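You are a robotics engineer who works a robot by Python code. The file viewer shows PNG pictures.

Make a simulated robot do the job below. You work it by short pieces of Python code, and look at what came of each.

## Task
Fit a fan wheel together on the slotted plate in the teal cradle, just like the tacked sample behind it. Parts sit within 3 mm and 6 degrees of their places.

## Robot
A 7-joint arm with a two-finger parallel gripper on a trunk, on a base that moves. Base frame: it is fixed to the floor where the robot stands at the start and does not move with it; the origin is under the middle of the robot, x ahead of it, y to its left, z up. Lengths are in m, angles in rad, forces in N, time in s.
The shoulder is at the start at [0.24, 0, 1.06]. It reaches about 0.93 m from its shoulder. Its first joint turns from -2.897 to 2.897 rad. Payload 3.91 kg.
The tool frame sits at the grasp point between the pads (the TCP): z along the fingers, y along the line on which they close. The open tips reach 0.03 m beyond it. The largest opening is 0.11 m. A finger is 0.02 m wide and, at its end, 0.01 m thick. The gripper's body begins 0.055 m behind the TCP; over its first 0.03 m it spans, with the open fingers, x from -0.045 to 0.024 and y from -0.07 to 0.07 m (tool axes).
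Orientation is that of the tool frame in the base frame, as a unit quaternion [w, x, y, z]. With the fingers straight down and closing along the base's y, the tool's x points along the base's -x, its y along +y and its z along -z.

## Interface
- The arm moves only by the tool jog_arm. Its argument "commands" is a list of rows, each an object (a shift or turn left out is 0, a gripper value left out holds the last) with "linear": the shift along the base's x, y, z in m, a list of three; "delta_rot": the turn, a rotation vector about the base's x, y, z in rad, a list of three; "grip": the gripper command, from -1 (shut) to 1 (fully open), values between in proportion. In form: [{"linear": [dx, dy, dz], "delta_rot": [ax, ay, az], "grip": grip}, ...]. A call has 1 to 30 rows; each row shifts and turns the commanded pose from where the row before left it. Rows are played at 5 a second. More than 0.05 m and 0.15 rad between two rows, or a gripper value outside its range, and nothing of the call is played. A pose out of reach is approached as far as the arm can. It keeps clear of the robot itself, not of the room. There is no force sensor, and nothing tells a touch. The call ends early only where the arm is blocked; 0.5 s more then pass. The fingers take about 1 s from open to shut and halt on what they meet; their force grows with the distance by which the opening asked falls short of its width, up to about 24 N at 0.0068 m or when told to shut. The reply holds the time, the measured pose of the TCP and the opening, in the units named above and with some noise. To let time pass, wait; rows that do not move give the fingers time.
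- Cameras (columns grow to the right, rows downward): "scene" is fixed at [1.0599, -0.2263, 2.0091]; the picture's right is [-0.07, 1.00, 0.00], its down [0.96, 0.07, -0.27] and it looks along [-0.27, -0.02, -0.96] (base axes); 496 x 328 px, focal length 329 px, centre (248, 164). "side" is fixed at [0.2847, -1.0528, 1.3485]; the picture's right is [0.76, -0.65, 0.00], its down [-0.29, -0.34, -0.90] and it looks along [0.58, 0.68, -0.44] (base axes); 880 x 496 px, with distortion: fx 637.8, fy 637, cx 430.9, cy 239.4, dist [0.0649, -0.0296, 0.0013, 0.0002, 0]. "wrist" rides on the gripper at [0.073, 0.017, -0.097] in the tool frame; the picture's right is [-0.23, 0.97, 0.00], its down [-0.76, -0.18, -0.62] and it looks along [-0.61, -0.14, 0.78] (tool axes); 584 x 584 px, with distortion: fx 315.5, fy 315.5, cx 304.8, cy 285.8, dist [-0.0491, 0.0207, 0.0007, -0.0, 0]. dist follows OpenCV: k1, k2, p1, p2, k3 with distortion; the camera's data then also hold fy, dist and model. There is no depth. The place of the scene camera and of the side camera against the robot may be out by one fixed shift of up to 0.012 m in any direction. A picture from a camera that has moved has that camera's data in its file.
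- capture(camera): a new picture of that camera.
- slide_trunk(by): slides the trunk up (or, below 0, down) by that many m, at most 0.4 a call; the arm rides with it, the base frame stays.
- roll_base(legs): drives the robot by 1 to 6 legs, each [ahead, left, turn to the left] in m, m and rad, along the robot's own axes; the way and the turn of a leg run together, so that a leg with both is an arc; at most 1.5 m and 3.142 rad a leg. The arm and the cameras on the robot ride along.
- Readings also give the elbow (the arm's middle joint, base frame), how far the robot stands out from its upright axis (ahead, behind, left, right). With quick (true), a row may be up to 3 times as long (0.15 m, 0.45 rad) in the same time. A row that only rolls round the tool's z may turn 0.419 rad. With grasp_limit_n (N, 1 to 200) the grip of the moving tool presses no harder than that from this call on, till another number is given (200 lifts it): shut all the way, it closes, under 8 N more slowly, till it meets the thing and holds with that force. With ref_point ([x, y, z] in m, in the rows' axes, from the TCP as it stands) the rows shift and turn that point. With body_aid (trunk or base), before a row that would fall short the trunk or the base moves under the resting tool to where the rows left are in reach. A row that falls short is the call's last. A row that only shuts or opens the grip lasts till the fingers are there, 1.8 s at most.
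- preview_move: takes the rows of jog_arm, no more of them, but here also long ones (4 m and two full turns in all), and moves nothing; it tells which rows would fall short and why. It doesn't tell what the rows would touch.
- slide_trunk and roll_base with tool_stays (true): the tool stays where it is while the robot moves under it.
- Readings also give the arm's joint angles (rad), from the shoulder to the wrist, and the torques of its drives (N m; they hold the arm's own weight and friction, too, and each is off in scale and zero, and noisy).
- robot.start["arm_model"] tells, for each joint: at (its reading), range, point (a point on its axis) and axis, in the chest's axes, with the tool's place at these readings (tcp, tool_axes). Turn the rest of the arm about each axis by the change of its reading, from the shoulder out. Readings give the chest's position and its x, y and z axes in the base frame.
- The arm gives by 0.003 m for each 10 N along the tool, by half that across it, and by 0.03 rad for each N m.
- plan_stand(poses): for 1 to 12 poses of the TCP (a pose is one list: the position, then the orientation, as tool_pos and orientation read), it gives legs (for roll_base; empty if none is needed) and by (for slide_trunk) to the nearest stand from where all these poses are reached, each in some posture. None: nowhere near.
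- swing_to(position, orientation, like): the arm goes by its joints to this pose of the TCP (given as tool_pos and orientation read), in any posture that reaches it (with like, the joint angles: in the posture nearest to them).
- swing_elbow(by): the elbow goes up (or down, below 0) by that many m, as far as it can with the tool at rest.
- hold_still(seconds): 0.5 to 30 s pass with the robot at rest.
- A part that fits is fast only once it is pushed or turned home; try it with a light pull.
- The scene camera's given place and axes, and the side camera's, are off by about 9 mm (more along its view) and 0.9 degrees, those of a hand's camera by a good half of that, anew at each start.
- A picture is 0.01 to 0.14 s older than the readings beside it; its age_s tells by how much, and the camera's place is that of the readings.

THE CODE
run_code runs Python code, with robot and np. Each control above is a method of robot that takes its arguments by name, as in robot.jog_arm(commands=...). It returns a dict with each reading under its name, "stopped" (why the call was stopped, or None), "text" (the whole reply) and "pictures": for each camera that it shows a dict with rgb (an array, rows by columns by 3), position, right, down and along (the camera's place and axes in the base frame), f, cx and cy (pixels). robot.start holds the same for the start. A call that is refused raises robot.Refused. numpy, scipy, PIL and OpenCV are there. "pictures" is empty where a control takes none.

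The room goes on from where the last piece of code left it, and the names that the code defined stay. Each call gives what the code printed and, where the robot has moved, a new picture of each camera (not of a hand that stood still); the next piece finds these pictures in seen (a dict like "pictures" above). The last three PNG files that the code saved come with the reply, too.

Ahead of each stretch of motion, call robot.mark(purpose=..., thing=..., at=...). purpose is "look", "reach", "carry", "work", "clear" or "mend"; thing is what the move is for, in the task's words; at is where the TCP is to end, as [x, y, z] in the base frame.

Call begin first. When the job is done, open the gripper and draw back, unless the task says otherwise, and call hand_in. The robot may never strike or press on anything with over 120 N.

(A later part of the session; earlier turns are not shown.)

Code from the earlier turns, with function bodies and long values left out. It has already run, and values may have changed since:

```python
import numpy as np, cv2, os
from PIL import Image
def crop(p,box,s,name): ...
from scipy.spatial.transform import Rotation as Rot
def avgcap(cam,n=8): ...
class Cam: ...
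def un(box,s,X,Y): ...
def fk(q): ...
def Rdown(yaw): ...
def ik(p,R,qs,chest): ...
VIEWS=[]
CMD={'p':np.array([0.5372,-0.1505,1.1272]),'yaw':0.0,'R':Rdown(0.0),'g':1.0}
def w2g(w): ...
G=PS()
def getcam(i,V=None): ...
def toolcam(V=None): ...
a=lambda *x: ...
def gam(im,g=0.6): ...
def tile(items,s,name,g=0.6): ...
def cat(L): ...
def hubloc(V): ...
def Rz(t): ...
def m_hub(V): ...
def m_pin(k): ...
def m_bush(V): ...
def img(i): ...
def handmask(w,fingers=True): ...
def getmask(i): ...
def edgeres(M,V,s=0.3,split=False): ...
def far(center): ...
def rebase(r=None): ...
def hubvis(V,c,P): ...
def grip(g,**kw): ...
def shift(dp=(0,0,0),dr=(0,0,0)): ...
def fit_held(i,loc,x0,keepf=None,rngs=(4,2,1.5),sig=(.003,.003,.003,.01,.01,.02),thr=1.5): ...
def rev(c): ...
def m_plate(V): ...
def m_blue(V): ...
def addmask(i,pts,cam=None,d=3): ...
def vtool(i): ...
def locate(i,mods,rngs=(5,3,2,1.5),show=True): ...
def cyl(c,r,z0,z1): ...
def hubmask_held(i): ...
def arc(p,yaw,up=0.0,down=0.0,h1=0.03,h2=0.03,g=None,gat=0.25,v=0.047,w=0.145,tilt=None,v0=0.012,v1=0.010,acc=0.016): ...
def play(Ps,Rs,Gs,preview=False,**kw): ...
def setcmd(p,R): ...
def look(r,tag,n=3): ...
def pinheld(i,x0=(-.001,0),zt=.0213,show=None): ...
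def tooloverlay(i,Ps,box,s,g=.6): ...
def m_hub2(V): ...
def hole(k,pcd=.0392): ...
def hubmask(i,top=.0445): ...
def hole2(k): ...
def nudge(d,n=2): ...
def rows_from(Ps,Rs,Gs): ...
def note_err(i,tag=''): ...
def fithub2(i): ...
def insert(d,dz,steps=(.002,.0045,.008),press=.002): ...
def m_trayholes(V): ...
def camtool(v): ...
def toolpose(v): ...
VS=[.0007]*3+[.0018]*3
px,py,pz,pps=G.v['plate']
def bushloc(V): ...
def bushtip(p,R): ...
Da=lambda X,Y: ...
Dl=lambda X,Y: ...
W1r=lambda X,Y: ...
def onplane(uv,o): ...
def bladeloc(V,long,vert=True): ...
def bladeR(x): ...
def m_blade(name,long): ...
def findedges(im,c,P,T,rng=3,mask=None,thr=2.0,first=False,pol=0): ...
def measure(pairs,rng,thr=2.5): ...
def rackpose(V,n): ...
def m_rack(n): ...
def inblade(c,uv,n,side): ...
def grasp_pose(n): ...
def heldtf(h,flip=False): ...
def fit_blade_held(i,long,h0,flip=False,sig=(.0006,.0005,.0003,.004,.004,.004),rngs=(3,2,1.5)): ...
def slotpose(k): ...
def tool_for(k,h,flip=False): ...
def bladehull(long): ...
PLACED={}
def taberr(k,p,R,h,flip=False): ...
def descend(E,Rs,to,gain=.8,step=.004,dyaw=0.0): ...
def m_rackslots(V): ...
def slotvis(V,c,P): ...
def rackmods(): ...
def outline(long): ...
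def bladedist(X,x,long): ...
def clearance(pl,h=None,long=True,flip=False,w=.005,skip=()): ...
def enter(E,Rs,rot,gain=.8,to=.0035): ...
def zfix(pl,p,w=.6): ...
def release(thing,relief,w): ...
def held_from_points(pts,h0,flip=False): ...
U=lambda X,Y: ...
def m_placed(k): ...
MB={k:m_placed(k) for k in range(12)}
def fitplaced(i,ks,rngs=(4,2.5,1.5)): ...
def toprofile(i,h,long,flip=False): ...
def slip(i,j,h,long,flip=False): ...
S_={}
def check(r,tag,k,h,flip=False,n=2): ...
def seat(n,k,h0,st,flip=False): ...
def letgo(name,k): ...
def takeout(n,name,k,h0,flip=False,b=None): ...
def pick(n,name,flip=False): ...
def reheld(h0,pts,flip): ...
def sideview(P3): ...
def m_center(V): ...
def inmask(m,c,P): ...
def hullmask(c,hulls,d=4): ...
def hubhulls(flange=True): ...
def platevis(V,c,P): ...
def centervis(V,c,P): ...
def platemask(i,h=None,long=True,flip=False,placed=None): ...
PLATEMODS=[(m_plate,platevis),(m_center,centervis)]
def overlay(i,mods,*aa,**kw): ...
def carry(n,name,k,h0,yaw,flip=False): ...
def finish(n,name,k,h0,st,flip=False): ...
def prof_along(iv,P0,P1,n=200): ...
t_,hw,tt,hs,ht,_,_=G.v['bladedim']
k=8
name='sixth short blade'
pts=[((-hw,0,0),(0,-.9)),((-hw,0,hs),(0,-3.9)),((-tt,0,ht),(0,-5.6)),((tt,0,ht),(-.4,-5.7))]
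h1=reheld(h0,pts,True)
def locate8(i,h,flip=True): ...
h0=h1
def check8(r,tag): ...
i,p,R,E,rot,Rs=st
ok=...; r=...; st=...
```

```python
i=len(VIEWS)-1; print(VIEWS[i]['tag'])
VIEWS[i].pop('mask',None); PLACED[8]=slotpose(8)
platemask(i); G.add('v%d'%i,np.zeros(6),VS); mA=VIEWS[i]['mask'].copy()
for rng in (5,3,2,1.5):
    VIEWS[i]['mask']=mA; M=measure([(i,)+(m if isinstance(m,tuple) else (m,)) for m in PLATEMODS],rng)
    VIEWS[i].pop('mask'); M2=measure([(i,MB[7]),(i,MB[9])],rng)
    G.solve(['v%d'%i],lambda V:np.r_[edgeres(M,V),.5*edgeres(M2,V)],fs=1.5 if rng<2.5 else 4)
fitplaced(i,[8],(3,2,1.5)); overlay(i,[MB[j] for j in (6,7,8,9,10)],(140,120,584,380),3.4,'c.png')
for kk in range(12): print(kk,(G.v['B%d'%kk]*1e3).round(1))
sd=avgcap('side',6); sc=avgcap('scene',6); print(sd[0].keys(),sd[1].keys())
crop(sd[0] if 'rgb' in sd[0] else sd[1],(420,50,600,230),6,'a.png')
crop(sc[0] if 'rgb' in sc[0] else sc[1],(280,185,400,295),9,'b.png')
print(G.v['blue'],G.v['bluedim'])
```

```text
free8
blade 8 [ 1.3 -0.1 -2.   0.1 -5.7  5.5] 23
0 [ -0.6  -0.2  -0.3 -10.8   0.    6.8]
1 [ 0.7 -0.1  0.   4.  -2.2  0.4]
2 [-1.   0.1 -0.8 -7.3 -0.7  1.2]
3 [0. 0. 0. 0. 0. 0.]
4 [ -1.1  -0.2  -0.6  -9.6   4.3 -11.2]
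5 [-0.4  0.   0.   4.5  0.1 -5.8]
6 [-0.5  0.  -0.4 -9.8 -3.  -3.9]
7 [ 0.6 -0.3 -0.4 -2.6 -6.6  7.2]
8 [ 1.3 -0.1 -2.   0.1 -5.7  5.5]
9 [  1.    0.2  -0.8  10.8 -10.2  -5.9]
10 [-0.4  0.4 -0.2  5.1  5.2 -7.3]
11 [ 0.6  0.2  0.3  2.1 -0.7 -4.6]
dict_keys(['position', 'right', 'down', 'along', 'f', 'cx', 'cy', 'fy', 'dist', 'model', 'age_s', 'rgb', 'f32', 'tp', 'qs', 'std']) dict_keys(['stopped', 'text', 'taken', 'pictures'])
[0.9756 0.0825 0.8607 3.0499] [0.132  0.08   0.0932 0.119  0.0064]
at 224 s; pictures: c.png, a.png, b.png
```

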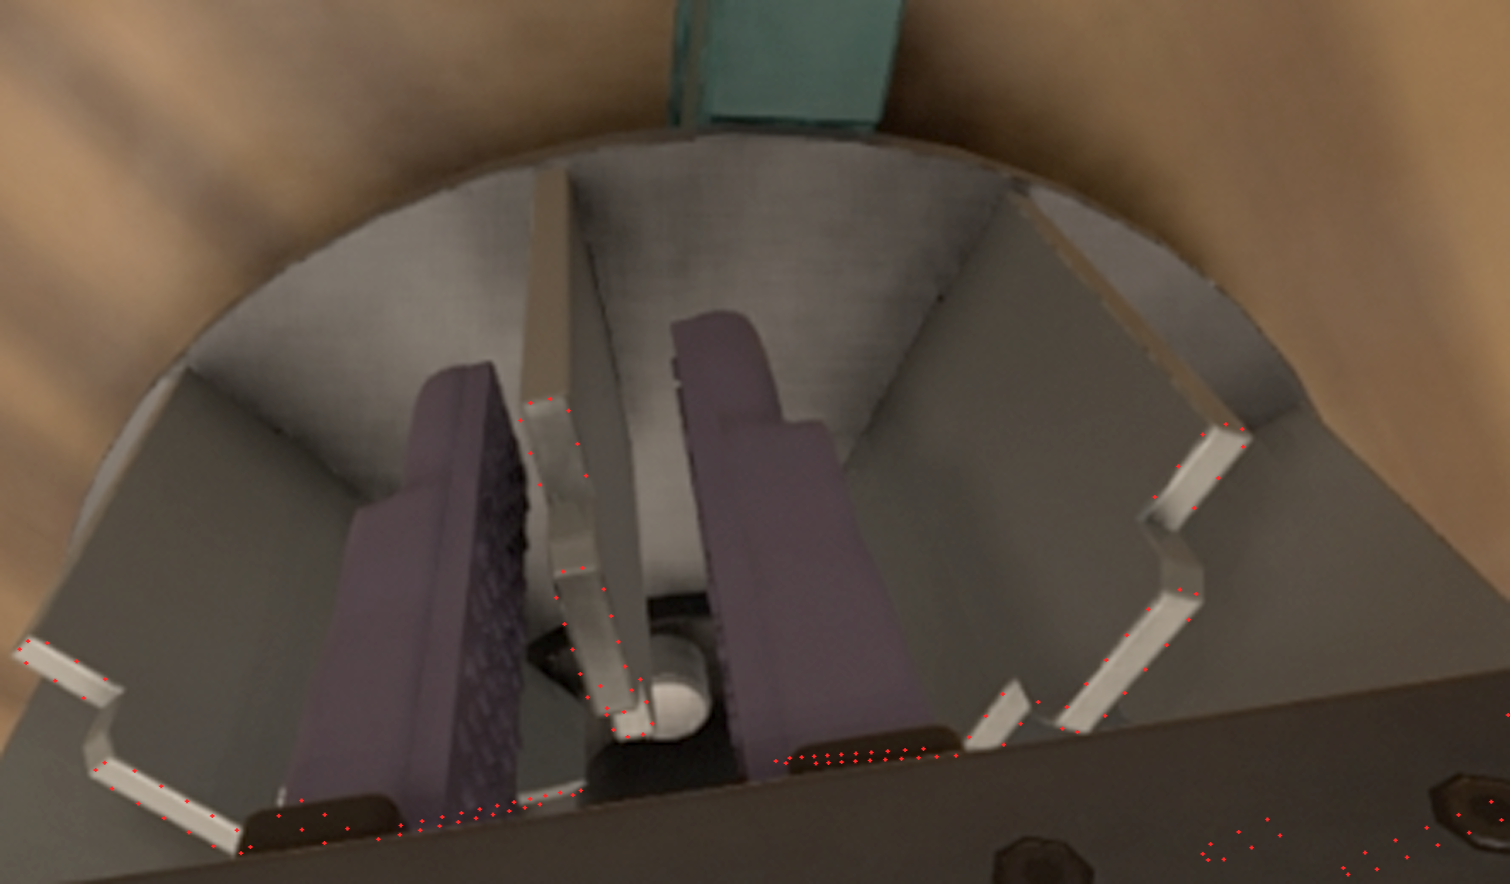

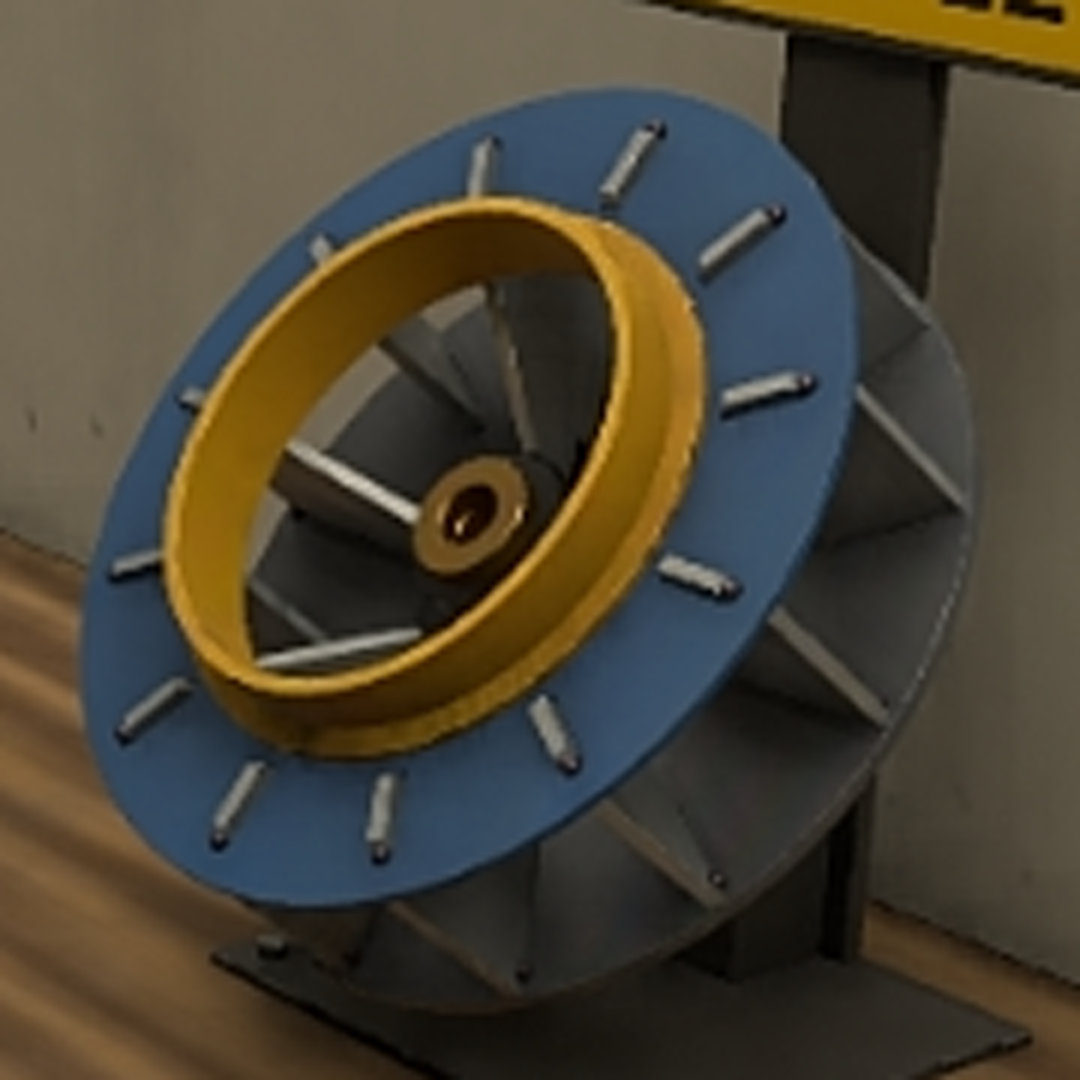

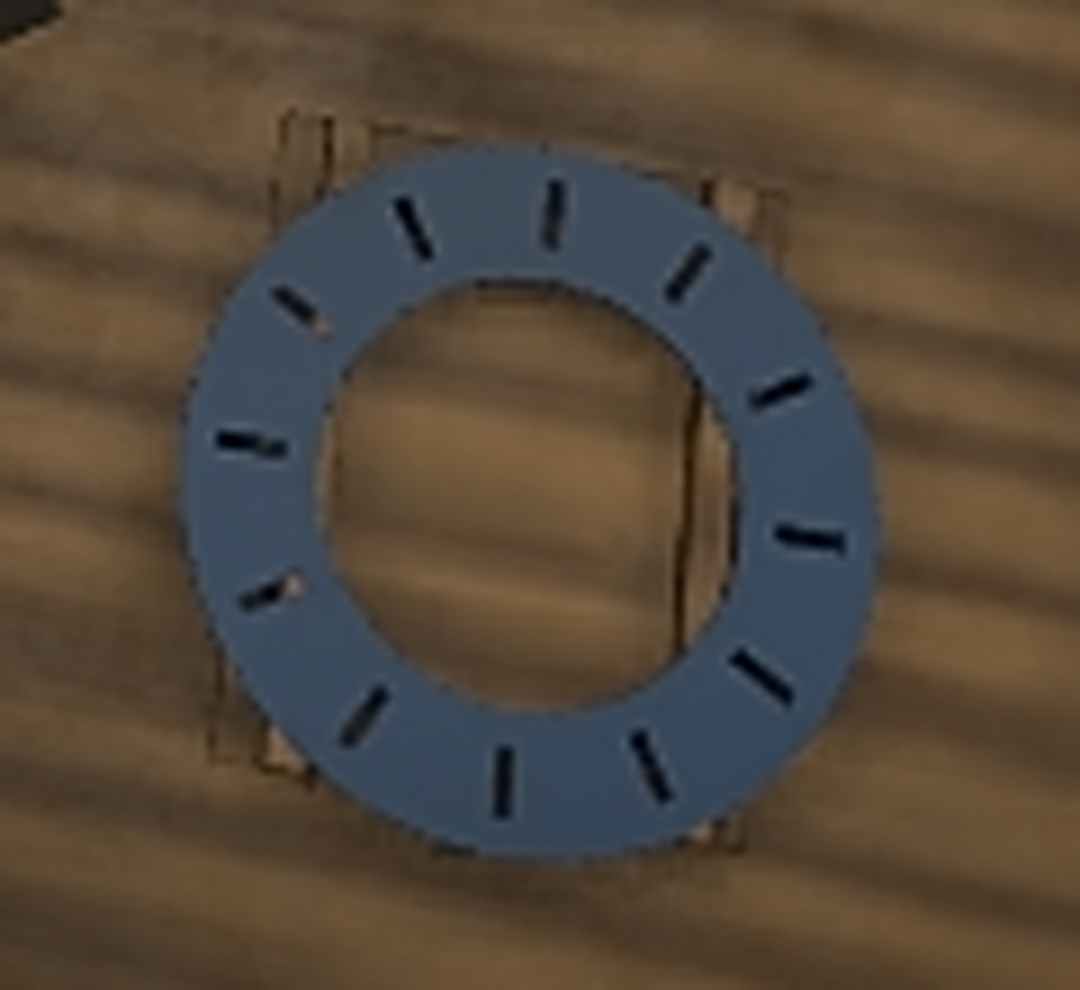

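```python
import time
G.add('tdim',G.v['bladedim'],[.0005,.001,.001,.002,.002,.002,.002])
def mkT(k):
    n='T%d'%k; G.add(n,np.zeros(3),[.001,.001,.02])
    def f(V):
        P,T=bladeloc({'bladedim':V['tdim']},k%2==1); x=slotpose(k); d=V[n]; R=bladeR(x)@Rz(d[2]); return P@R.T+x[:3]+bladeR(x)@a(d[0],d[1],0),T@R.T
    return f
MT_=[mkT(k) for k in range(12)]
first={1:61,3:53,5:53,7:53,9:78,11:69,2:87,4:95,6:103,0:112,10:120,8:132}
vs=[53,58,61,66,69,74,78,83,87,92,95,100,103,108,112,117,120,129,132]
ORDER=[3,5,7,1,11,9,2,4,6,0,10,8]
def bundle(rng):
    Mp=[];Mb=[]
    for i in vs:
        pl=[k for k in range(12) if first[k]<=i]; nxt=[k for k in ORDER if first[k]>i][:1] if 'free' not in VIEWS[i]['tag'] else []
        platemask(i,placed=pl+nxt); Mp+=measure([(i,)+m for m in PLATEMODS],rng)
        VIEWS[i].pop('mask',None); c=getcam(i)
        for k in pl:
            if np.linalg.norm(slotpose(k)[:2]-c.pos[:2])<.135:
                m=measure([(i,MT_[k])],rng,4)
                if len(m[0][2])>=4: Mb+=m
    return Mp,Mb
from scipy.sparse import lil_matrix
t0=time.time()
for rng in (3,1.8):
    Mp,Mb=bundle(rng)
    for it in range(3):
        G.solve(['T%d'%k for k in range(12)]+['tdim'],lambda V:edgeres(Mb,V,.45),fs=1.5)
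        for i in vs:
            mp=[m for m in Mp if m[0]==i]; mb=[m for m in Mb if m[0]==i]
            G.solve(['v%d'%i],lambda V:np.r_[edgeres(mp,V,.3),edgeres(mb,V,.45)],fs=1.5)
    print(time.time()-t0,np.median(np.abs(edgeres(Mp,G.v,1))),np.median(np.abs(edgeres(Mb,G.v,1))),G.v['tdim'])
    for k in range(12): print(k,(G.v['T%d'%k]*1e3).round(2),(G.sd['T%d'%k]*1e3).round(2),sum(len(m[2]) for m in Mb if m[1] is MT_[k]),len([1 for m in Mb if m[1] is MT_[k]]))
```

```text
Traceback (most recent call last):
  File "code12", line 23, in solve
    o=least_squares(f,np.concatenate([s.v[k] for k in keys]),x_scale=1e-3,method='lm',max_nfev=40*n); f(o.x)
  File "code12", line 20, in f
    r=fun(s.v)
  File "code107", line 31, in <lambda>
    G.solve(['v%d'%i],lambda V:np.r_[edgeres(mp,V,.3),edgeres(mb,V,.45)],fs=1.5)
                                                      ~~~~~~~^^^^^^^^^^
  File "code15", line 87, in edgeres
    return out if split else np.concatenate(out)
                             ~~~~~~~~~~~~~~^^^^^
ValueError: need at least one array to concatenate
at 224 s; pictures: none, as the robot has not moved
```

```python
def er(M,V,s): return edgeres(M,V,s) if M else np.zeros(0)
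t0=time.time()
for rng in (3,1.8):
    Mp,Mb=bundle(rng)
    for it in range(3):
        G.solve(['T%d'%k for k in range(12)]+['tdim'],lambda V:edgeres(Mb,V,.45),fs=1.5)
        for i in vs:
            mp=[m for m in Mp if m[0]==i]; mb=[m for m in Mb if m[0]==i]
            G.solve(['v%d'%i],lambda V:np.r_[er(mp,V,.3),er(mb,V,.45)],fs=1.5)
    print(time.time()-t0,np.median(np.abs(edgeres(Mp,G.v,1))),np.median(np.abs(edgeres(Mb,G.v,1))),G.v['tdim'])
    for k in range(12): print(k,(G.v['T%d'%k]*1e3).round(2),(G.sd['T%d'%k]*1e3).round(2),sum(len(m[2]) for m in Mb if m[1] is MT_[k]),len([1 for m in Mb if m[1] is MT_[k]]))
# per-view lateral offset of each top tab
for k in range(12):
    out=[]
    for m in Mb:
        if m[1] is MT_[k]:
            i,mod,oi,q,n=m; sel=oi<10
            if sel.sum()>=6:
                c=getcam(i); P=mod(G.v)[0][oi[sel]]; e=((c.proj(P)-q[sel])*n[sel]).sum(1); J=((c.proj(P+bladeR(slotpose(k))[:,1]*1e-3)-c.proj(P))*n[sel]).sum(1)
                L=oi[sel]<5
                if L.sum()>=2 and (~L).sum()>=2: out.append((i,round(float(G.v['T%d'%k][1]*1e3-(np.median((e/J)[L])+np.median((e/J)[~L]))/2),2)))
    print(k,out)
```

```text
67.89572525024414 0.1484081138176364 0.35498223436411386 [0.0023 0.024  0.0101 0.0641 0.0731 0.0703 0.0283]
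0 [-0.98  0.39 -0.18] [0.07 0.05 2.98] 35 2
1 [ 0.01 -0.45  5.21] [0.04 0.02 0.51] 275 7
2 [-0.9   0.41  0.81] [0.06 0.03 1.7 ] 61 4
3 [ 0.05 -0.52  1.81] [0.04 0.02 0.58] 224 6
4 [-0.72  0.1   2.31] [0.07 0.03 2.09] 59 3
5 [-0.84 -0.2  -3.92] [0.04 0.02 0.45] 242 5
6 [-0.89  0.42  3.61] [0.09 0.05 3.55] 28 1
7 [0.09 0.18 2.09] [0.04 0.02 0.54] 196 5
8 [-0.27  0.26  4.77] [0.08 0.05 3.45] 26 1
9 [-0.46 -0.17 -1.85] [0.04 0.02 0.65] 183 5
10 [ 0.1   0.69 -5.03] [0.09 0.05 3.9 ] 29 1
11 [ 0.01 -0.24  2.54] [0.04 0.02 0.6 ] 231 5
151.59308671951294 0.1463901529691194 0.32125010376764207 [0.0023 0.024  0.0101 0.0642 0.0732 0.0701 0.0283]
0 [-0.91  0.34  4.29] [0.07 0.04 2.44] 35 2
1 [ 0.14 -0.47  5.78] [0.04 0.02 0.49] 270 7
2 [-0.83  0.38  1.16] [0.06 0.03 1.66] 60 4
3 [ 0.16 -0.56  2.98] [0.04 0.02 0.52] 218 6
4 [-0.63  0.06  1.96] [0.06 0.03 2.05] 56 3
5 [-0.71 -0.23 -3.54] [0.04 0.02 0.45] 243 5
6 [-0.8   0.41  1.26] [0.09 0.05 3.23] 28 1
7 [0.24 0.17 2.09] [0.04 0.02 0.53] 193 5
8 [-0.35  0.28  3.89] [0.08 0.04 3.3 ] 26 1
9 [-0.45 -0.18 -1.42] [0.04 0.02 0.64] 180 5
10 [ 0.16  0.65 -4.1 ] [0.09 0.04 3.72] 27 1
11 [ 0.13 -0.25  2.21] [0.04 0.02 0.61] 224 5
0 [(112, 0.42)]
1 [(61, -0.41), (83, -0.47), (87, -0.66), (108, -0.38), (112, -0.36)]
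2 [(87, 0.43)]
3 [(83, -0.6), (87, -0.62), (92, -0.32), (95, -0.37)]
4 [(95, 0.21), (100, 0.01)]
5 [(53, -0.24), (92, -0.25), (95, -0.3), (100, -0.16), (103, -0.2)]
6 [(103, 0.45)]
7 [(53, 0.22), (100, 0.27), (103, 0.17), (129, 0.2), (132, 0.19)]
8 [(132, 0.32)]
9 [(78, -0.11), (117, -0.38), (120, -0.17), (129, -0.19)]
10 [(120, 0.69)]
11 [(69, -0.39), (108, -0.25), (112, -0.23), (117, -0.19), (120, -0.25)]
at 224 s; pictures: none, as the robot has not moved
```

```python
def simview(p,R,mods_cols,name=None):
    c=toolcam(); cam=Cam(VIEWS[0],p+R@c.pos,R@c.R); im=np.full((584,584,3),255,np.uint8); im[getmask(132)>0]=(190,190,190)
    for P,col in mods_cols:
        cc=(P-cam.pos)@cam.R; ok=(cc[:,2]>.02)&(np.hypot(cc[:,0],cc[:,1])<1.6*cc[:,2])
        for q in cam.proj(P[ok]): cv2.circle(im,(int(q[0]),int(q[1])),2,col,-1)
    return im
VIEWS[132].pop('mask',None)
ims=[]
for side in (-1,1):
    phi=pps+np.pi/12; g=a(px+.106*np.cos(phi),py+.106*np.sin(phi),pz+.064+.016+.012); yaw=phi+np.pi-side*np.pi/2
    V=dict(G.v); V['blue']=a(px,py,pz+.064+.004+.012,pps)
    ims.append(simview(g,Rdown(yaw),[(m_blue(V)[0],(0,0,255))]+[(MT_[k](V)[0],(255,0,0)) for k in range(12)]+[(m_center(V)[0],(0,150,0))]))
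Image.fromarray(np.concatenate(ims,1)).save('a.png')
print(CMD, robot.start['arm_model'])
```

```text
{'p': array([ 0.7751, -0.1914,  0.9265]), 'yaw': np.float64(-2.1856462803070618), 'R': array([[ 0.5768,  0.8169, -0.0009],
       [ 0.8169, -0.5768, -0.0013],
       [-0.0016, -0.    , -1.    ]]), 'g': -0.6000000000000001} {'at': [0.70197, 1.92143, -0.83147, 2.23978, -0.81001, 1.85528, -1.34966], 'range': [[-2.86234, 2.86234], [-1.15192, 2.16421], [-2.56563, 2.56563], [0.03491, 2.56563], [-2.86234, 2.86234], [-2.00713, 2.00713], [-3.00197, 3.00197]], 'point': [[0.1, 0.0, 0.1], [0.1, 0.0, 0.0], [0.1774, -0.0655, 0.0371], [0.3688, -0.1931, 0.146], [0.3711, -0.0865, 0.202], [0.3199, 0.1426, 0.2714], [0.3199, 0.1429, 0.2014]], 'axis': [[0.0, 0.0, -1.0], [-0.6457, -0.7636, 0.0], [0.7171, -0.6064, 0.3436], [-0.6289, -0.3506, 0.6939], [-0.2091, 0.9359, 0.2834], [-0.976, -0.2177, -0.001], [0.0004, 0.003, -1.0]], 'slides': [False, False, False, False, False, False, False], 'tcp': [0.32, 0.1433, 0.0664], 'tool_axes': [[-1.0, 0.0016, -0.0003], [0.0016, 1.0, 0.003], [0.0004, 0.003, -1.0]]}
at 224 s; pictures: a.png
```

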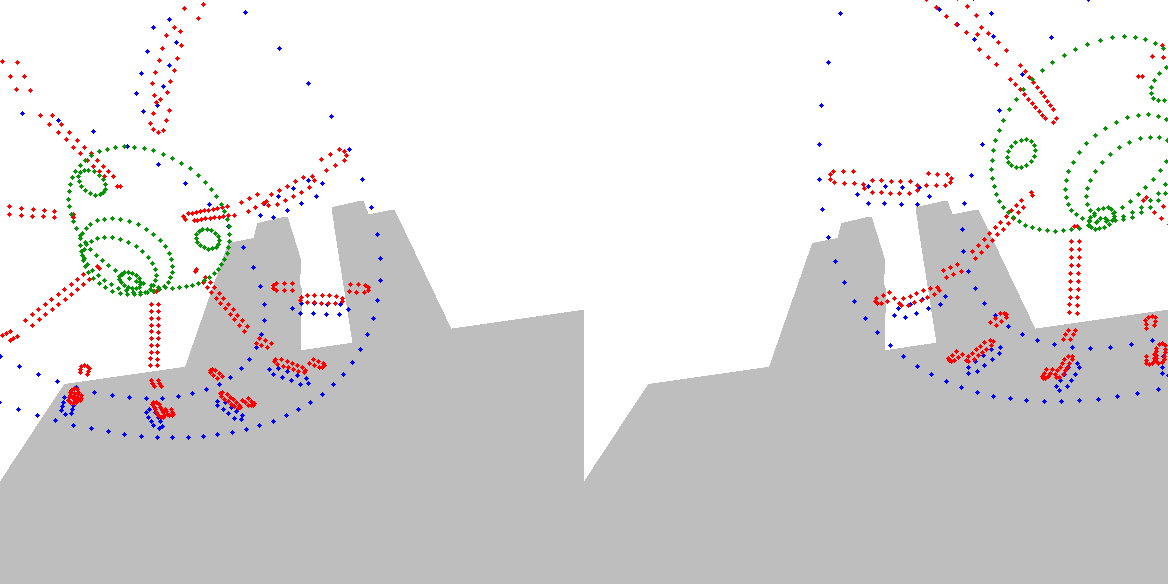

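```python
bx,by,bz,bps=G.v['blue']; phi=bps-np.pi/12; gyaw=phi-np.pi/2; gb=a(bx+.106*np.cos(phi),by+.106*np.sin(phi),bz+.012)
print(gb,np.degrees(gyaw),np.degrees(CMD['yaw']))
pl=arc(gb+[0,0,.105],gyaw,up=.058,down=0.0,h1=.03,h2=.02,g=w2g(.075),gat=.3); print(len(pl[0]),clearance(pl,w=.022))
print(play(*pl,preview=True)['text'])
chest=np.array(VIEWS[132]['chest']); q=np.array(VIEWS[132]['q'])
for P,R_ in list(zip(pl[0],pl[1]))[::3]+[(pl[0][-1],pl[1][-1]),(gb,Rdown(gyaw))]:
    q,e=ik(P,R_,q,chest); print(P.round(3),q.round(2),round(e,4))
phiw=pps-5*np.pi/12; gw=a(px+.106*np.cos(phiw),py+.106*np.sin(phiw),pz+.064+.016); q,e=ik(gw,Rdown(phiw-np.pi/2),q,chest); print(gw,q.round(2),e)
# the battens, seen from the scene camera
c=getcam('scene')
for X,Y in [(330,120),(372,128),(708,185),(755,195),(697,400),(678,650),(335,480),(268,765),(312,778)]:
    u=un((280,185,400,295),9,X,Y); P=c.onz(np.array(u),.855); print((X,Y),P.round(3),(Rz(-(bps-np.pi))@(P-a(bx,by,0))).round(3))
```

```text
[0.8762 0.1192 0.8727] 69.74448621055546 -125.22830737006193
26 [(np.float64(7.9), '8'), (np.float64(21.0), '9'), (np.float64(21.2), '7')]
would fall short: row 25, 26 (row 25: joint 7 at its end (1 is at the shoulder); short by 0.015 m and 0.14 rad; another posture of the arm reaches the last pose; with body_aid the robot looks for a place from which the rows are in reach)
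[ 0.775 -0.191  0.946] [ 0.74  1.72 -1.44  1.89 -1.38  1.65  0.21] 0.0
[ 0.782 -0.17   0.996] [ 0.66  1.77 -1.36  1.81 -1.33  1.73 -0.05] 0.0
[ 0.795 -0.13   1.   ] [ 0.54  1.76 -1.36  1.71 -1.35  1.75 -0.45] 0.0
[ 0.808 -0.09   1.001] [ 0.42  1.75 -1.36  1.6  -1.39  1.77 -0.87] 0.0
[ 0.821 -0.05   1.   ] [ 0.3   1.74 -1.37  1.48 -1.42  1.78 -1.3 ] 0.0
[ 0.834 -0.01   0.999] [ 0.18  1.73 -1.39  1.35 -1.45  1.78 -1.74] 0.0
[0.847 0.03  0.996] [ 0.05  1.73 -1.41  1.19 -1.48  1.78 -2.21] 0.0
[0.86  0.069 0.992] [-0.09  1.73 -1.43  0.99 -1.51  1.78 -2.7 ] 0.0
[0.873 0.109 0.984] [-0.14  1.71 -1.42  1.   -1.57  1.74 -3.  ] 0.356
[0.876 0.119 0.978] [-0.12  1.71 -1.44  1.1  -1.57  1.69 -3.  ] 0.6405
[0.876 0.119 0.873] [-0.11  1.63 -1.62  1.13 -1.57  1.51 -3.  ] 0.5719
[ 0.6947 -0.1755  0.9492] [ 0.8   1.79 -1.42  2.14 -1.3   1.57 -1.95] 8.577621114670682e-05
(330, 120) [0.838 0.006 0.855] [-0.13  -0.088  0.855]
(372, 128) [0.84  0.023 0.855] [-0.129 -0.072  0.855]
(708, 185) [0.853 0.154 0.855] [-0.129  0.06   0.855]
(755, 195) [0.855 0.173 0.855] [-0.128  0.079  0.855]
(697, 400) [0.936 0.149 0.855] [-0.045  0.062  0.855]
(678, 650) [1.03  0.14  0.855] [0.049 0.062 0.855]
(335, 480) [0.977 0.011 0.855] [ 0.008 -0.072  0.855]
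(268, 765) [ 1.082 -0.013  0.855] [ 0.115 -0.085  0.855]
(312, 778) [1.085 0.004 0.855] [ 0.117 -0.068  0.855]
at 224 s; pictures: scene, wrist, side
```

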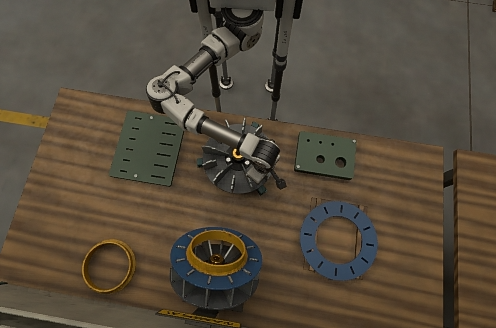

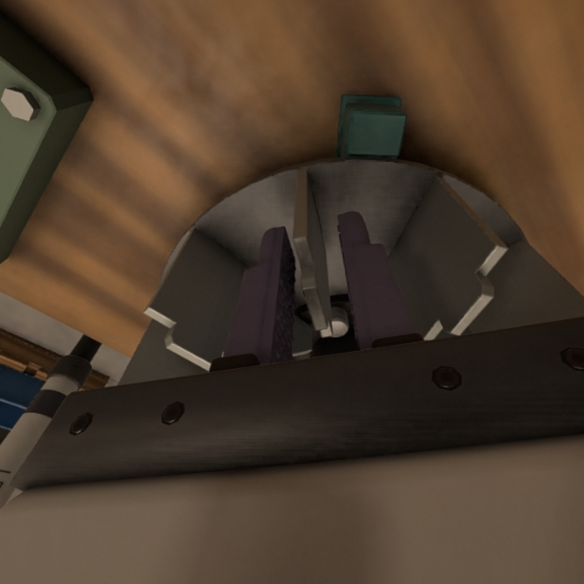

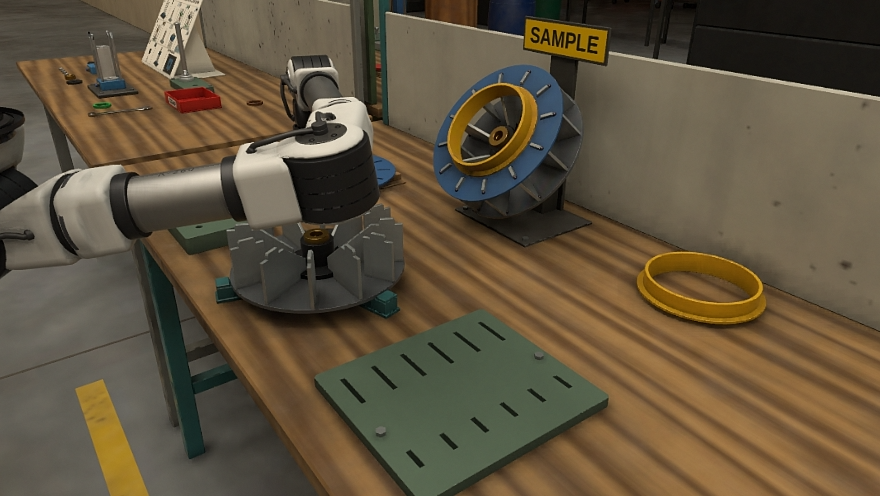

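```python
phi=bps+np.pi/12; gyaw=phi-np.pi/2-2*np.pi; gb=a(bx+.106*np.cos(phi),by+.106*np.sin(phi),bz+.012)
print(gb,np.degrees(gyaw),np.degrees(CMD['yaw']))
pl=arc(gb+[0,0,.105],gyaw,up=.058,down=0.0,h1=.03,h2=.02,g=w2g(.075),gat=.3); print(len(pl[0]),clearance(pl,w=.022))
print(play(*pl,preview=True)['text'])
q=np.array(VIEWS[132]['q'])
for P,R_ in list(zip(pl[0],pl[1]))[::3]+[(pl[0][-1],pl[1][-1]),(gb,Rdown(gyaw))]:
    q,e=ik(P,R_,q,chest); print(P.round(3),q.round(2),round(e,4),(fk(q)[2][3]+chest).round(3))
for dphi in (0,1,2):
    phiw=pps+np.pi/12+dphi*np.pi/6; gw=a(px+.106*np.cos(phiw),py+.106*np.sin(phiw),pz+.064+.016); qq,e=ik(gw,Rdown(phiw-np.pi/2),np.array([1.23,1.86,-1.36,2.48,-1.22,1.47,2.5]),chest); print(gw,qq.round(2),e)
# the sample's ring, from both fixed cameras
cs=getcam('side'); cc=getcam('scene')
pts_s=[un((420,50,600,230),6,X,Y) for X,Y in [(80,650),(130,450),(260,260),(450,125),(630,88),(780,150),(858,300),(830,500),(700,720),(500,860),(300,906),(130,820)]]
print(G.v['p_samplebush'])
```

```text
[0.8712 0.0646 0.8727] -260.25551378944454 -125.22830737006193
19 [(np.float64(7.9), '8'), (np.float64(21.0), '9'), (np.float64(21.2), '7')]
every row is in reach
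[ 0.775 -0.191  0.946] [ 0.74  1.72 -1.44  1.89 -1.38  1.65  0.21] 0.0 [ 0.604 -0.508  1.118]
[ 0.785 -0.166  0.997] [ 0.66  1.81 -1.39  1.79 -1.29  1.69  0.48] 0.0 [ 0.614 -0.48   1.151]
[ 0.802 -0.119  1.001] [ 0.52  1.86 -1.45  1.67 -1.27  1.66  0.9 ] 0.0 [ 0.633 -0.436  1.165]
[ 0.82  -0.072  1.   ] [ 0.38  1.89 -1.52  1.53 -1.26  1.63  1.32] 0.0 [ 0.648 -0.388  1.172]
[ 0.838 -0.025  0.997] [ 0.23  1.9  -1.59  1.37 -1.25  1.62  1.71] 0.0 [ 0.658 -0.337  1.174]
[0.855 0.022 0.992] [ 0.07  1.89 -1.66  1.17 -1.24  1.62  2.09] 0.0 [ 0.662 -0.282  1.169]
[0.871 0.065 0.978] [-0.09  1.86 -1.72  0.96 -1.25  1.61  2.44] 0.0 [ 0.66  -0.228  1.156]
[0.871 0.065 0.978] [-0.09  1.86 -1.72  0.96 -1.25  1.61  2.44] 0.0 [ 0.66  -0.228  1.156]
[0.871 0.065 0.873] [-0.07  1.73 -1.79  1.04 -1.32  1.46  2.48] 0.0 [ 0.671 -0.236  1.108]
[ 0.6082 -0.298   0.9492] [ 1.32  1.87 -1.33  2.46 -1.2   1.48  2.57] 4.080554867930785e-06
[ 0.6312 -0.3478  0.9492] [ 1.4   1.77 -1.33  2.38 -1.26  1.59  1.89] 3.621730332118869e-05
[ 0.676  -0.3795  0.9492] [ 1.37  1.72 -1.36  2.23 -1.32  1.64  1.24] 6.68979984937817e-05
[ 1.0705 -0.3118  1.011 ]
at 224 s; pictures: scene, wrist, side
```

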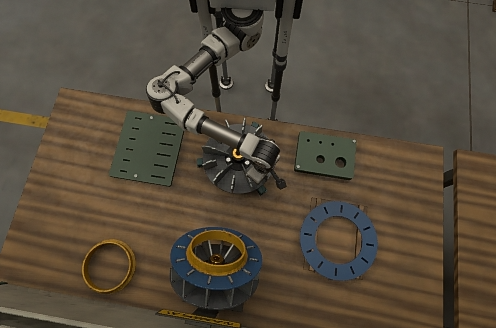

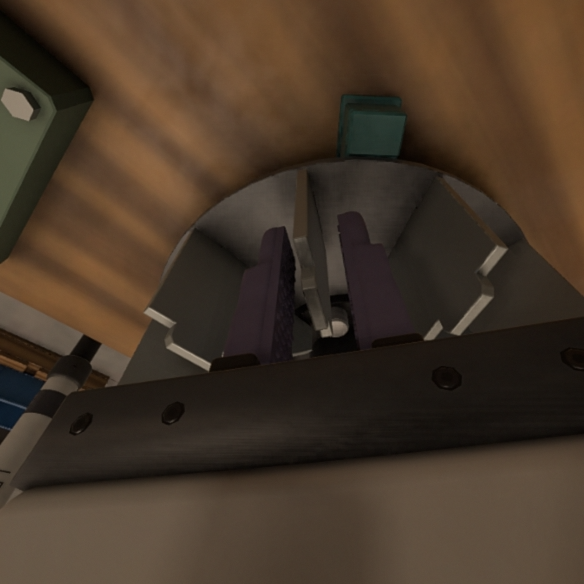

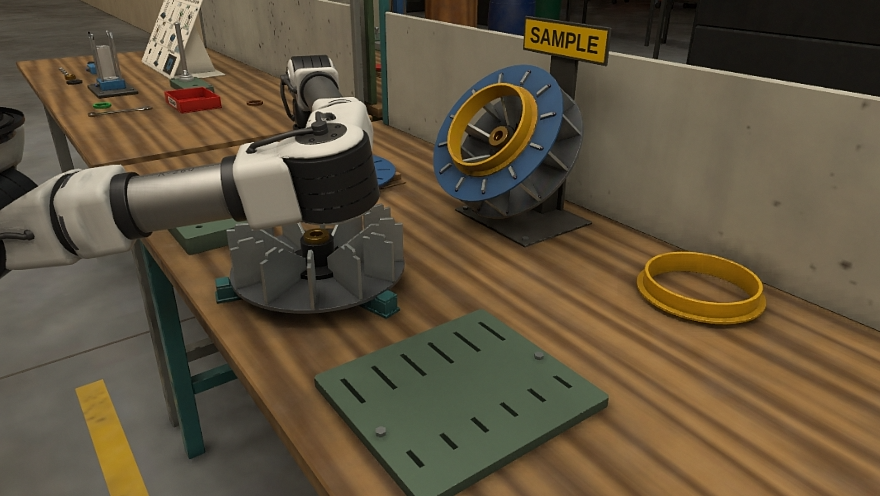

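```python
robot.mark(purpose='reach',thing='blue cover ring',at=gb.tolist())
r=play(*pl); i=look(r,'aboveBlue',4); ia=i
o=overlay(i,[m_blue],(0,0,584,470),2.4,'a.png')
```

```text
t 228.7 n 19 pos [0.8701, 0.064, 0.9773] err mm [-1.1 -0.6 -0.4] rot mrad [-2. -6.  4.] w 0.0753 stopped None q [-0.09  1.87 -1.75  0.98 -1.23  1.6   2.44] elb [0.6614, -0.2315, 1.1606]
at 229 s; pictures: scene, wrist, side, a.png
```

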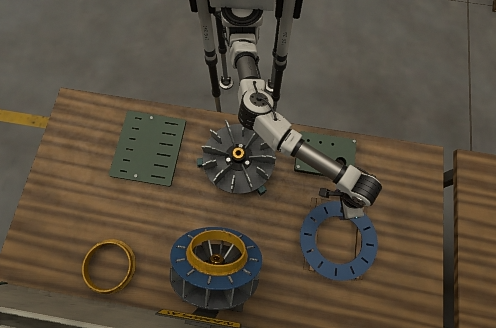

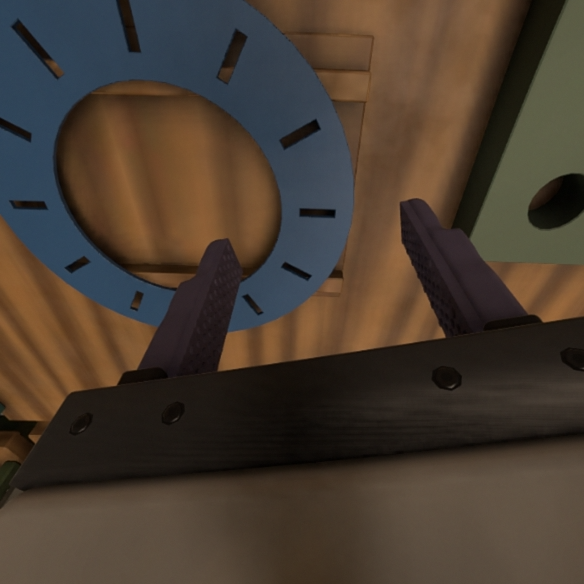

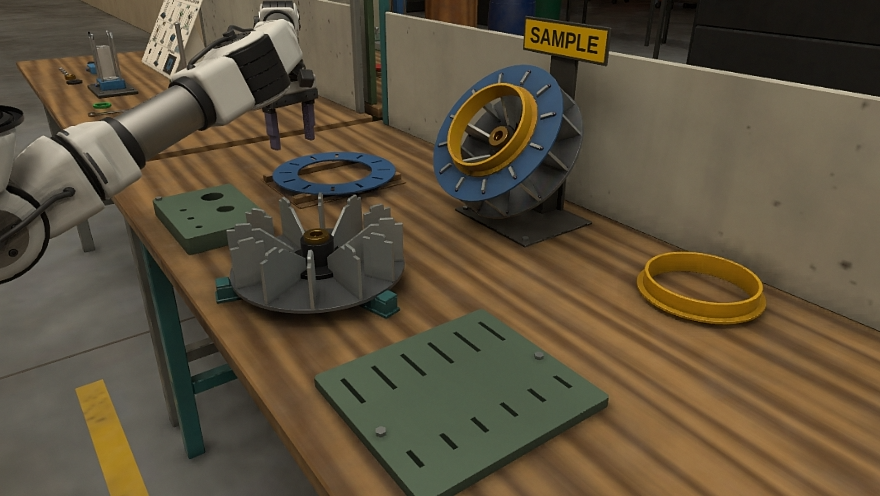

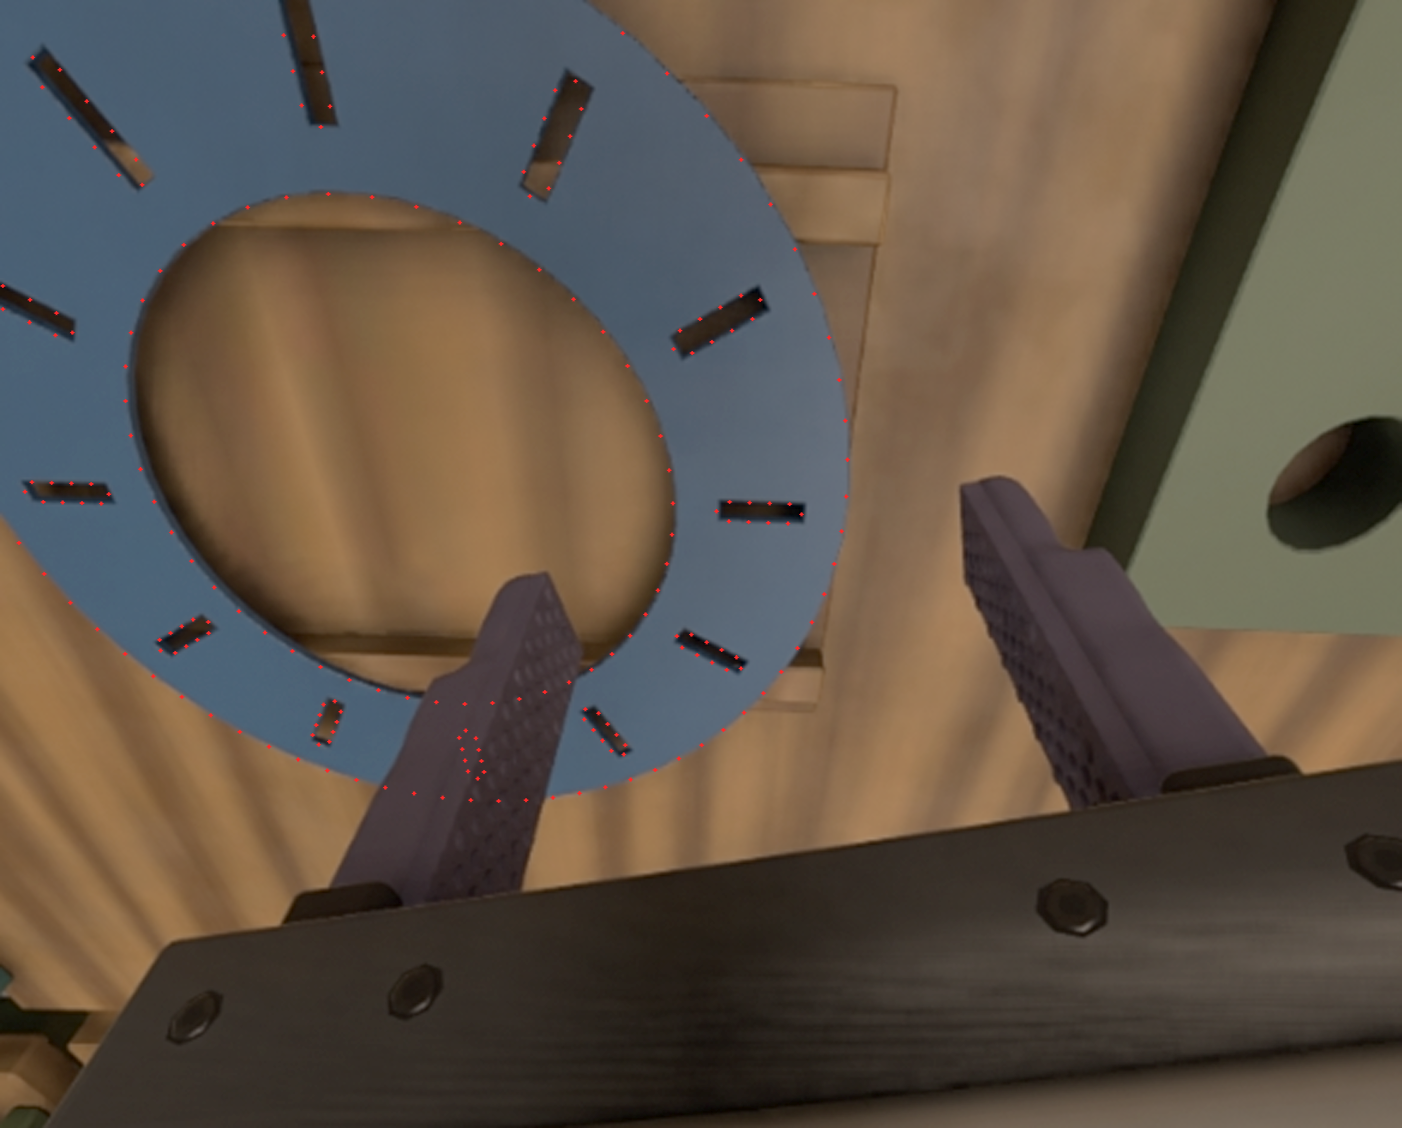

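```python
G.add('v%d'%i,np.zeros(6),VS)
G.add('blue',G.v['blue'],[.003,.003,.002,.01]); G.add('bluedim',G.v['bluedim'],[.0002,.001,.001,.001,.001])
def m_blueP(V): return m_blue(V)
m_blueP.pol=0; m_blueP.first=True
for rng in (3,2,1.5):
    M=measure([(i,m_blue)],rng); G.solve(['blue','bluedim','v%d'%i],lambda V:edgeres(M,V),fs=1.5)
print(G.v['blue'],G.v['bluedim'],G.sd['bluedim'],G.v['v%d'%i],np.median(np.abs(edgeres(M,G.v,1))))
im=VIEWS[i]['rgb']; c=getcam(i); bx,by,bz,bps=G.v['blue']; T=[]
for kk in range(12):
    q=c.proj(a(bx+.106*np.cos(bps+kk*np.pi/6),by+.106*np.sin(bps+kk*np.pi/6),bz)).round().astype(int)
    p_=cv2.copyMakeBorder(im,60,60,60,60,cv2.BORDER_CONSTANT); q=np.clip(q,-20,600)
    T.append(gam(cv2.resize(p_[q[1]+60-32:q[1]+60+32,q[0]+60-32:q[0]+60+32],None,fx=6,fy=6,interpolation=cv2.INTER_CUBIC),.5))
Image.fromarray(np.concatenate([np.concatenate(T[j*4:j*4+4],1) for j in range(3)],0)).save('a.png')
crop(robot.capture(camera='side')['pictures']['side'],(210,140,430,325),6,'b.png')
```

```text
[0.9749 0.0824 0.8603 3.0501] [0.132  0.0802 0.0933 0.1193 0.0067] [0.0002 0.0001 0.0002 0.0002 0.0001] [ 0.      0.      0.0001 -0.0004  0.0004 -0.    ] 0.19913359105541045
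at 229 s; pictures: a.png, b.png
```

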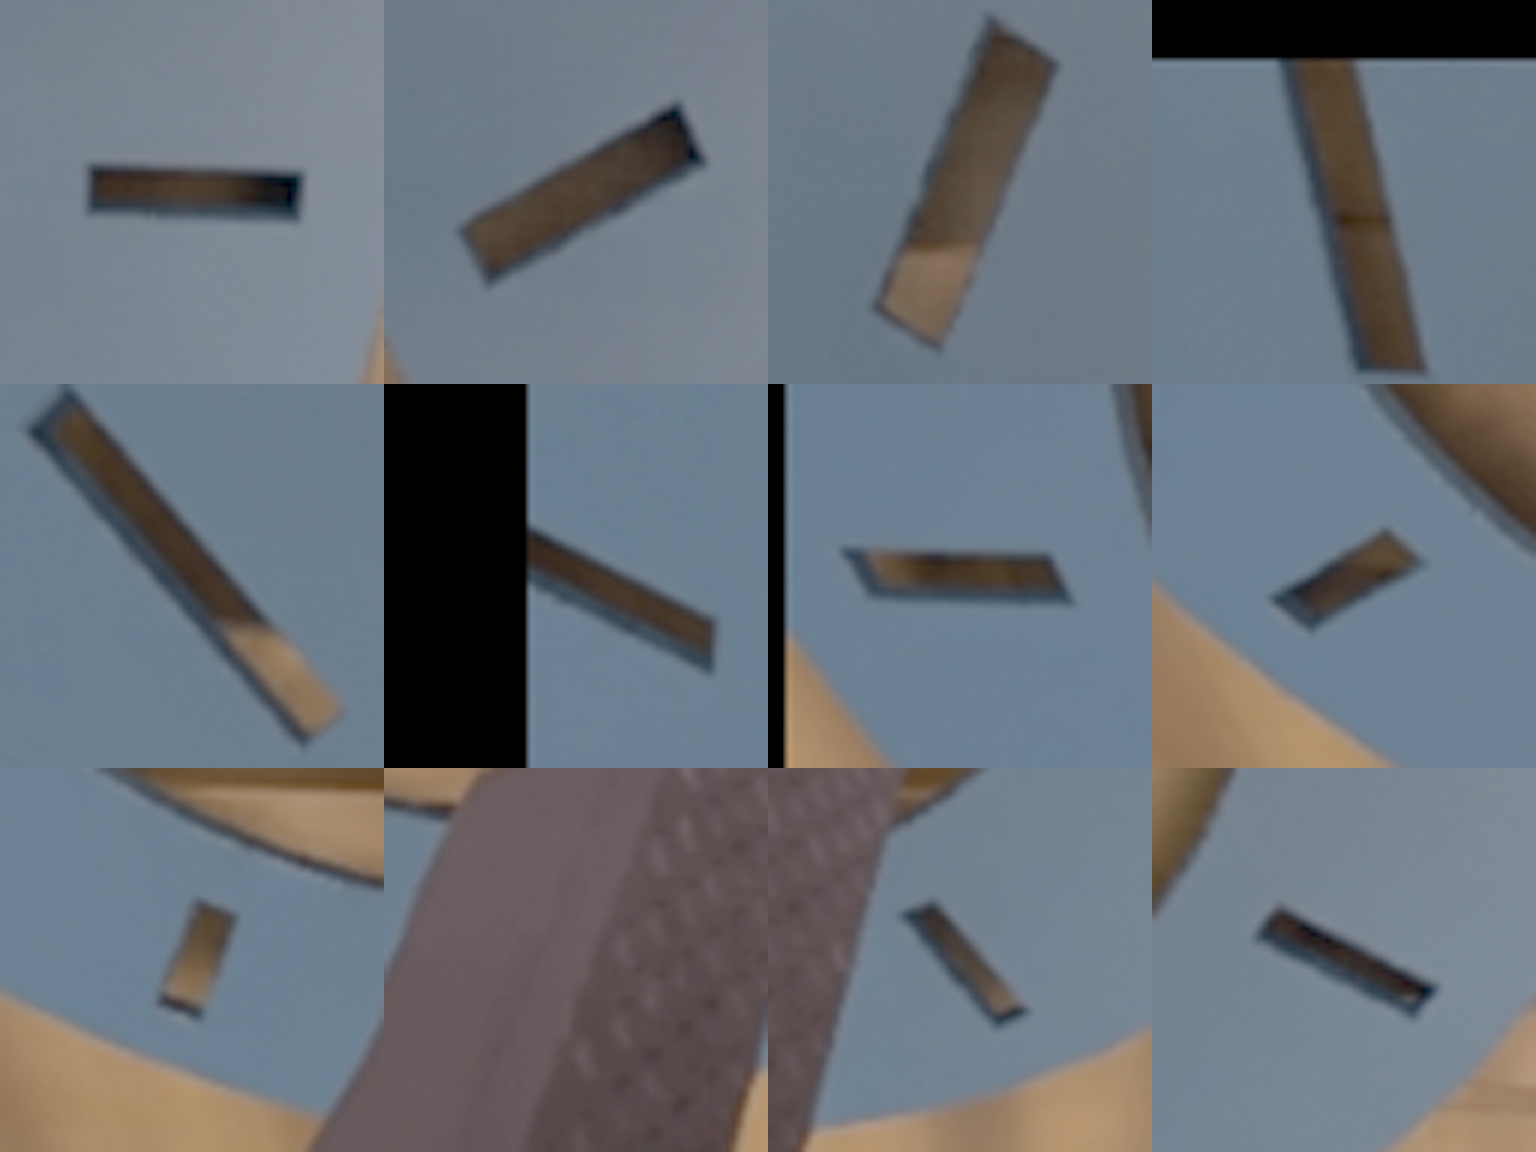

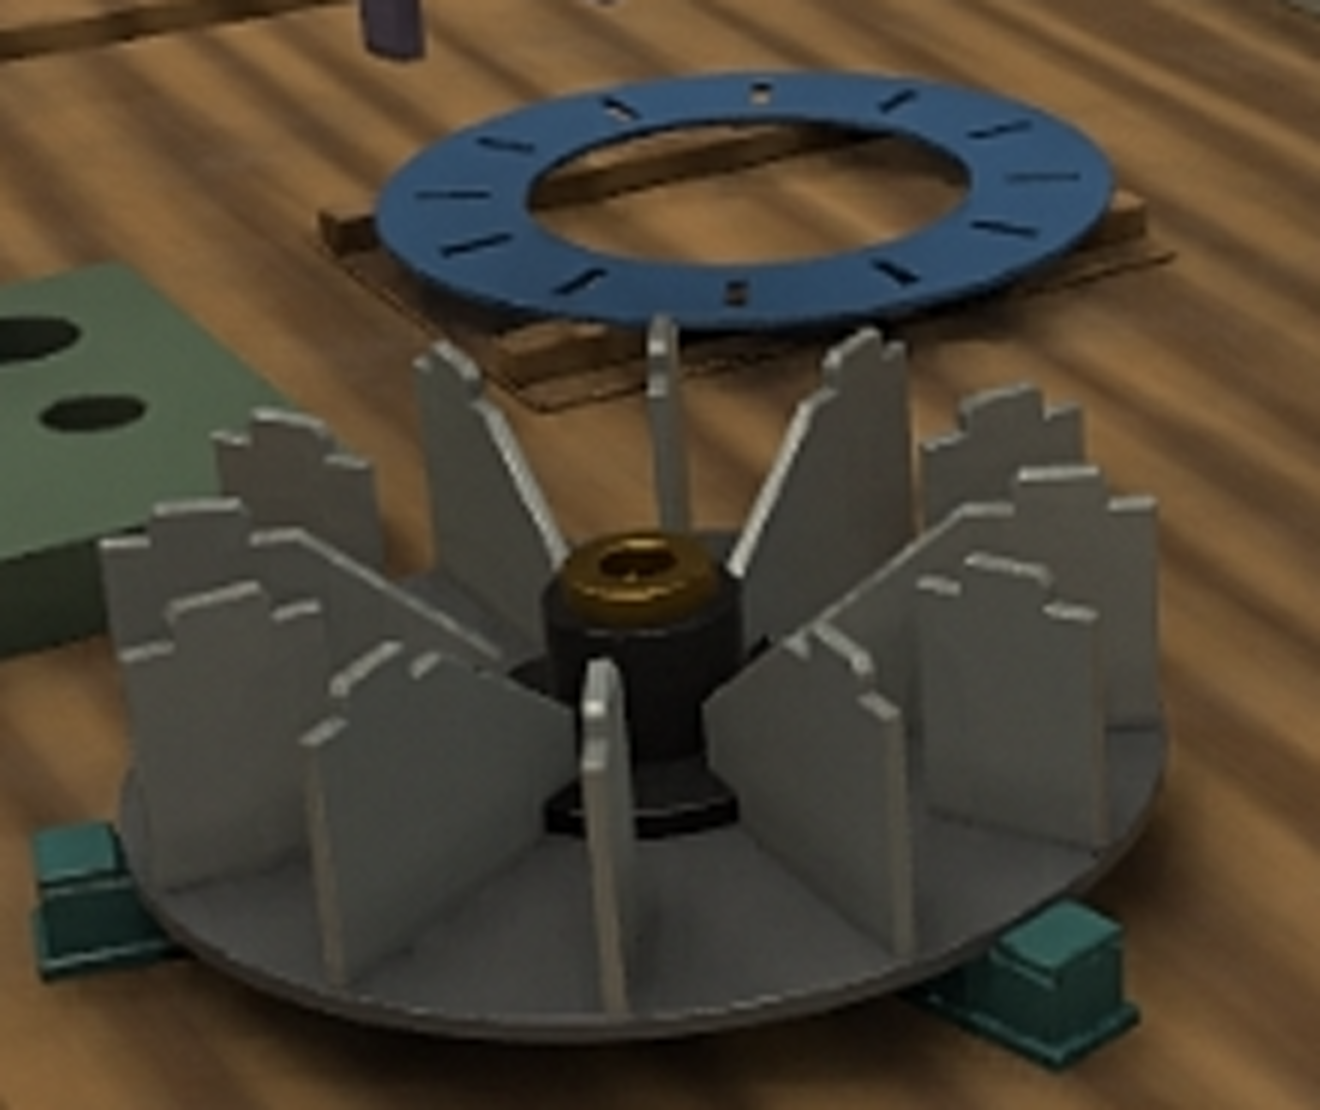

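```python
cw=getcam(i); cs=getcam('side')
def tri2(obs):
    A_=np.zeros((3,3));B_=np.zeros(3)
    for c,u in obs:
        d=np.ravel(c.ray(np.array(u))); d=d/np.linalg.norm(d); Mx=np.eye(3)-np.outer(d,d); A_+=Mx; B_+=Mx@c.pos
    P=np.linalg.solve(A_,B_); return P,[ (c.proj(P)-np.array(u)).round(2) for c,u in obs]
print('board corner',tri2([(cw,un((0,0,584,470),2.4,896,87)),(cs,un((210,140,430,325),6,545,412))]))
print('batten top corner',tri2([(cw,un((0,0,584,470),2.4,889,173)),(cs,un((210,140,430,325),6,512,352))]))
print('batten2 top corner',tri2([(cw,un((0,0,584,470),2.4,822,666)),(cs,un((210,140,430,325),6,332,220))]))
```

```text
board corner (array([ 0.8337, -0.0103,  0.8412]), [array([-2.05, -1.45]), array([-0.75, -0.05])])
batten top corner (array([0.8352, 0.0072, 0.8564]), [array([0.47, 0.33]), array([0.17, 0.02])])
batten2 top corner (array([0.8487, 0.1556, 0.8568]), [array([0.8 , 0.72]), array([0.41, 0.18])])
at 229 s; pictures: none, as the robot has not moved
```

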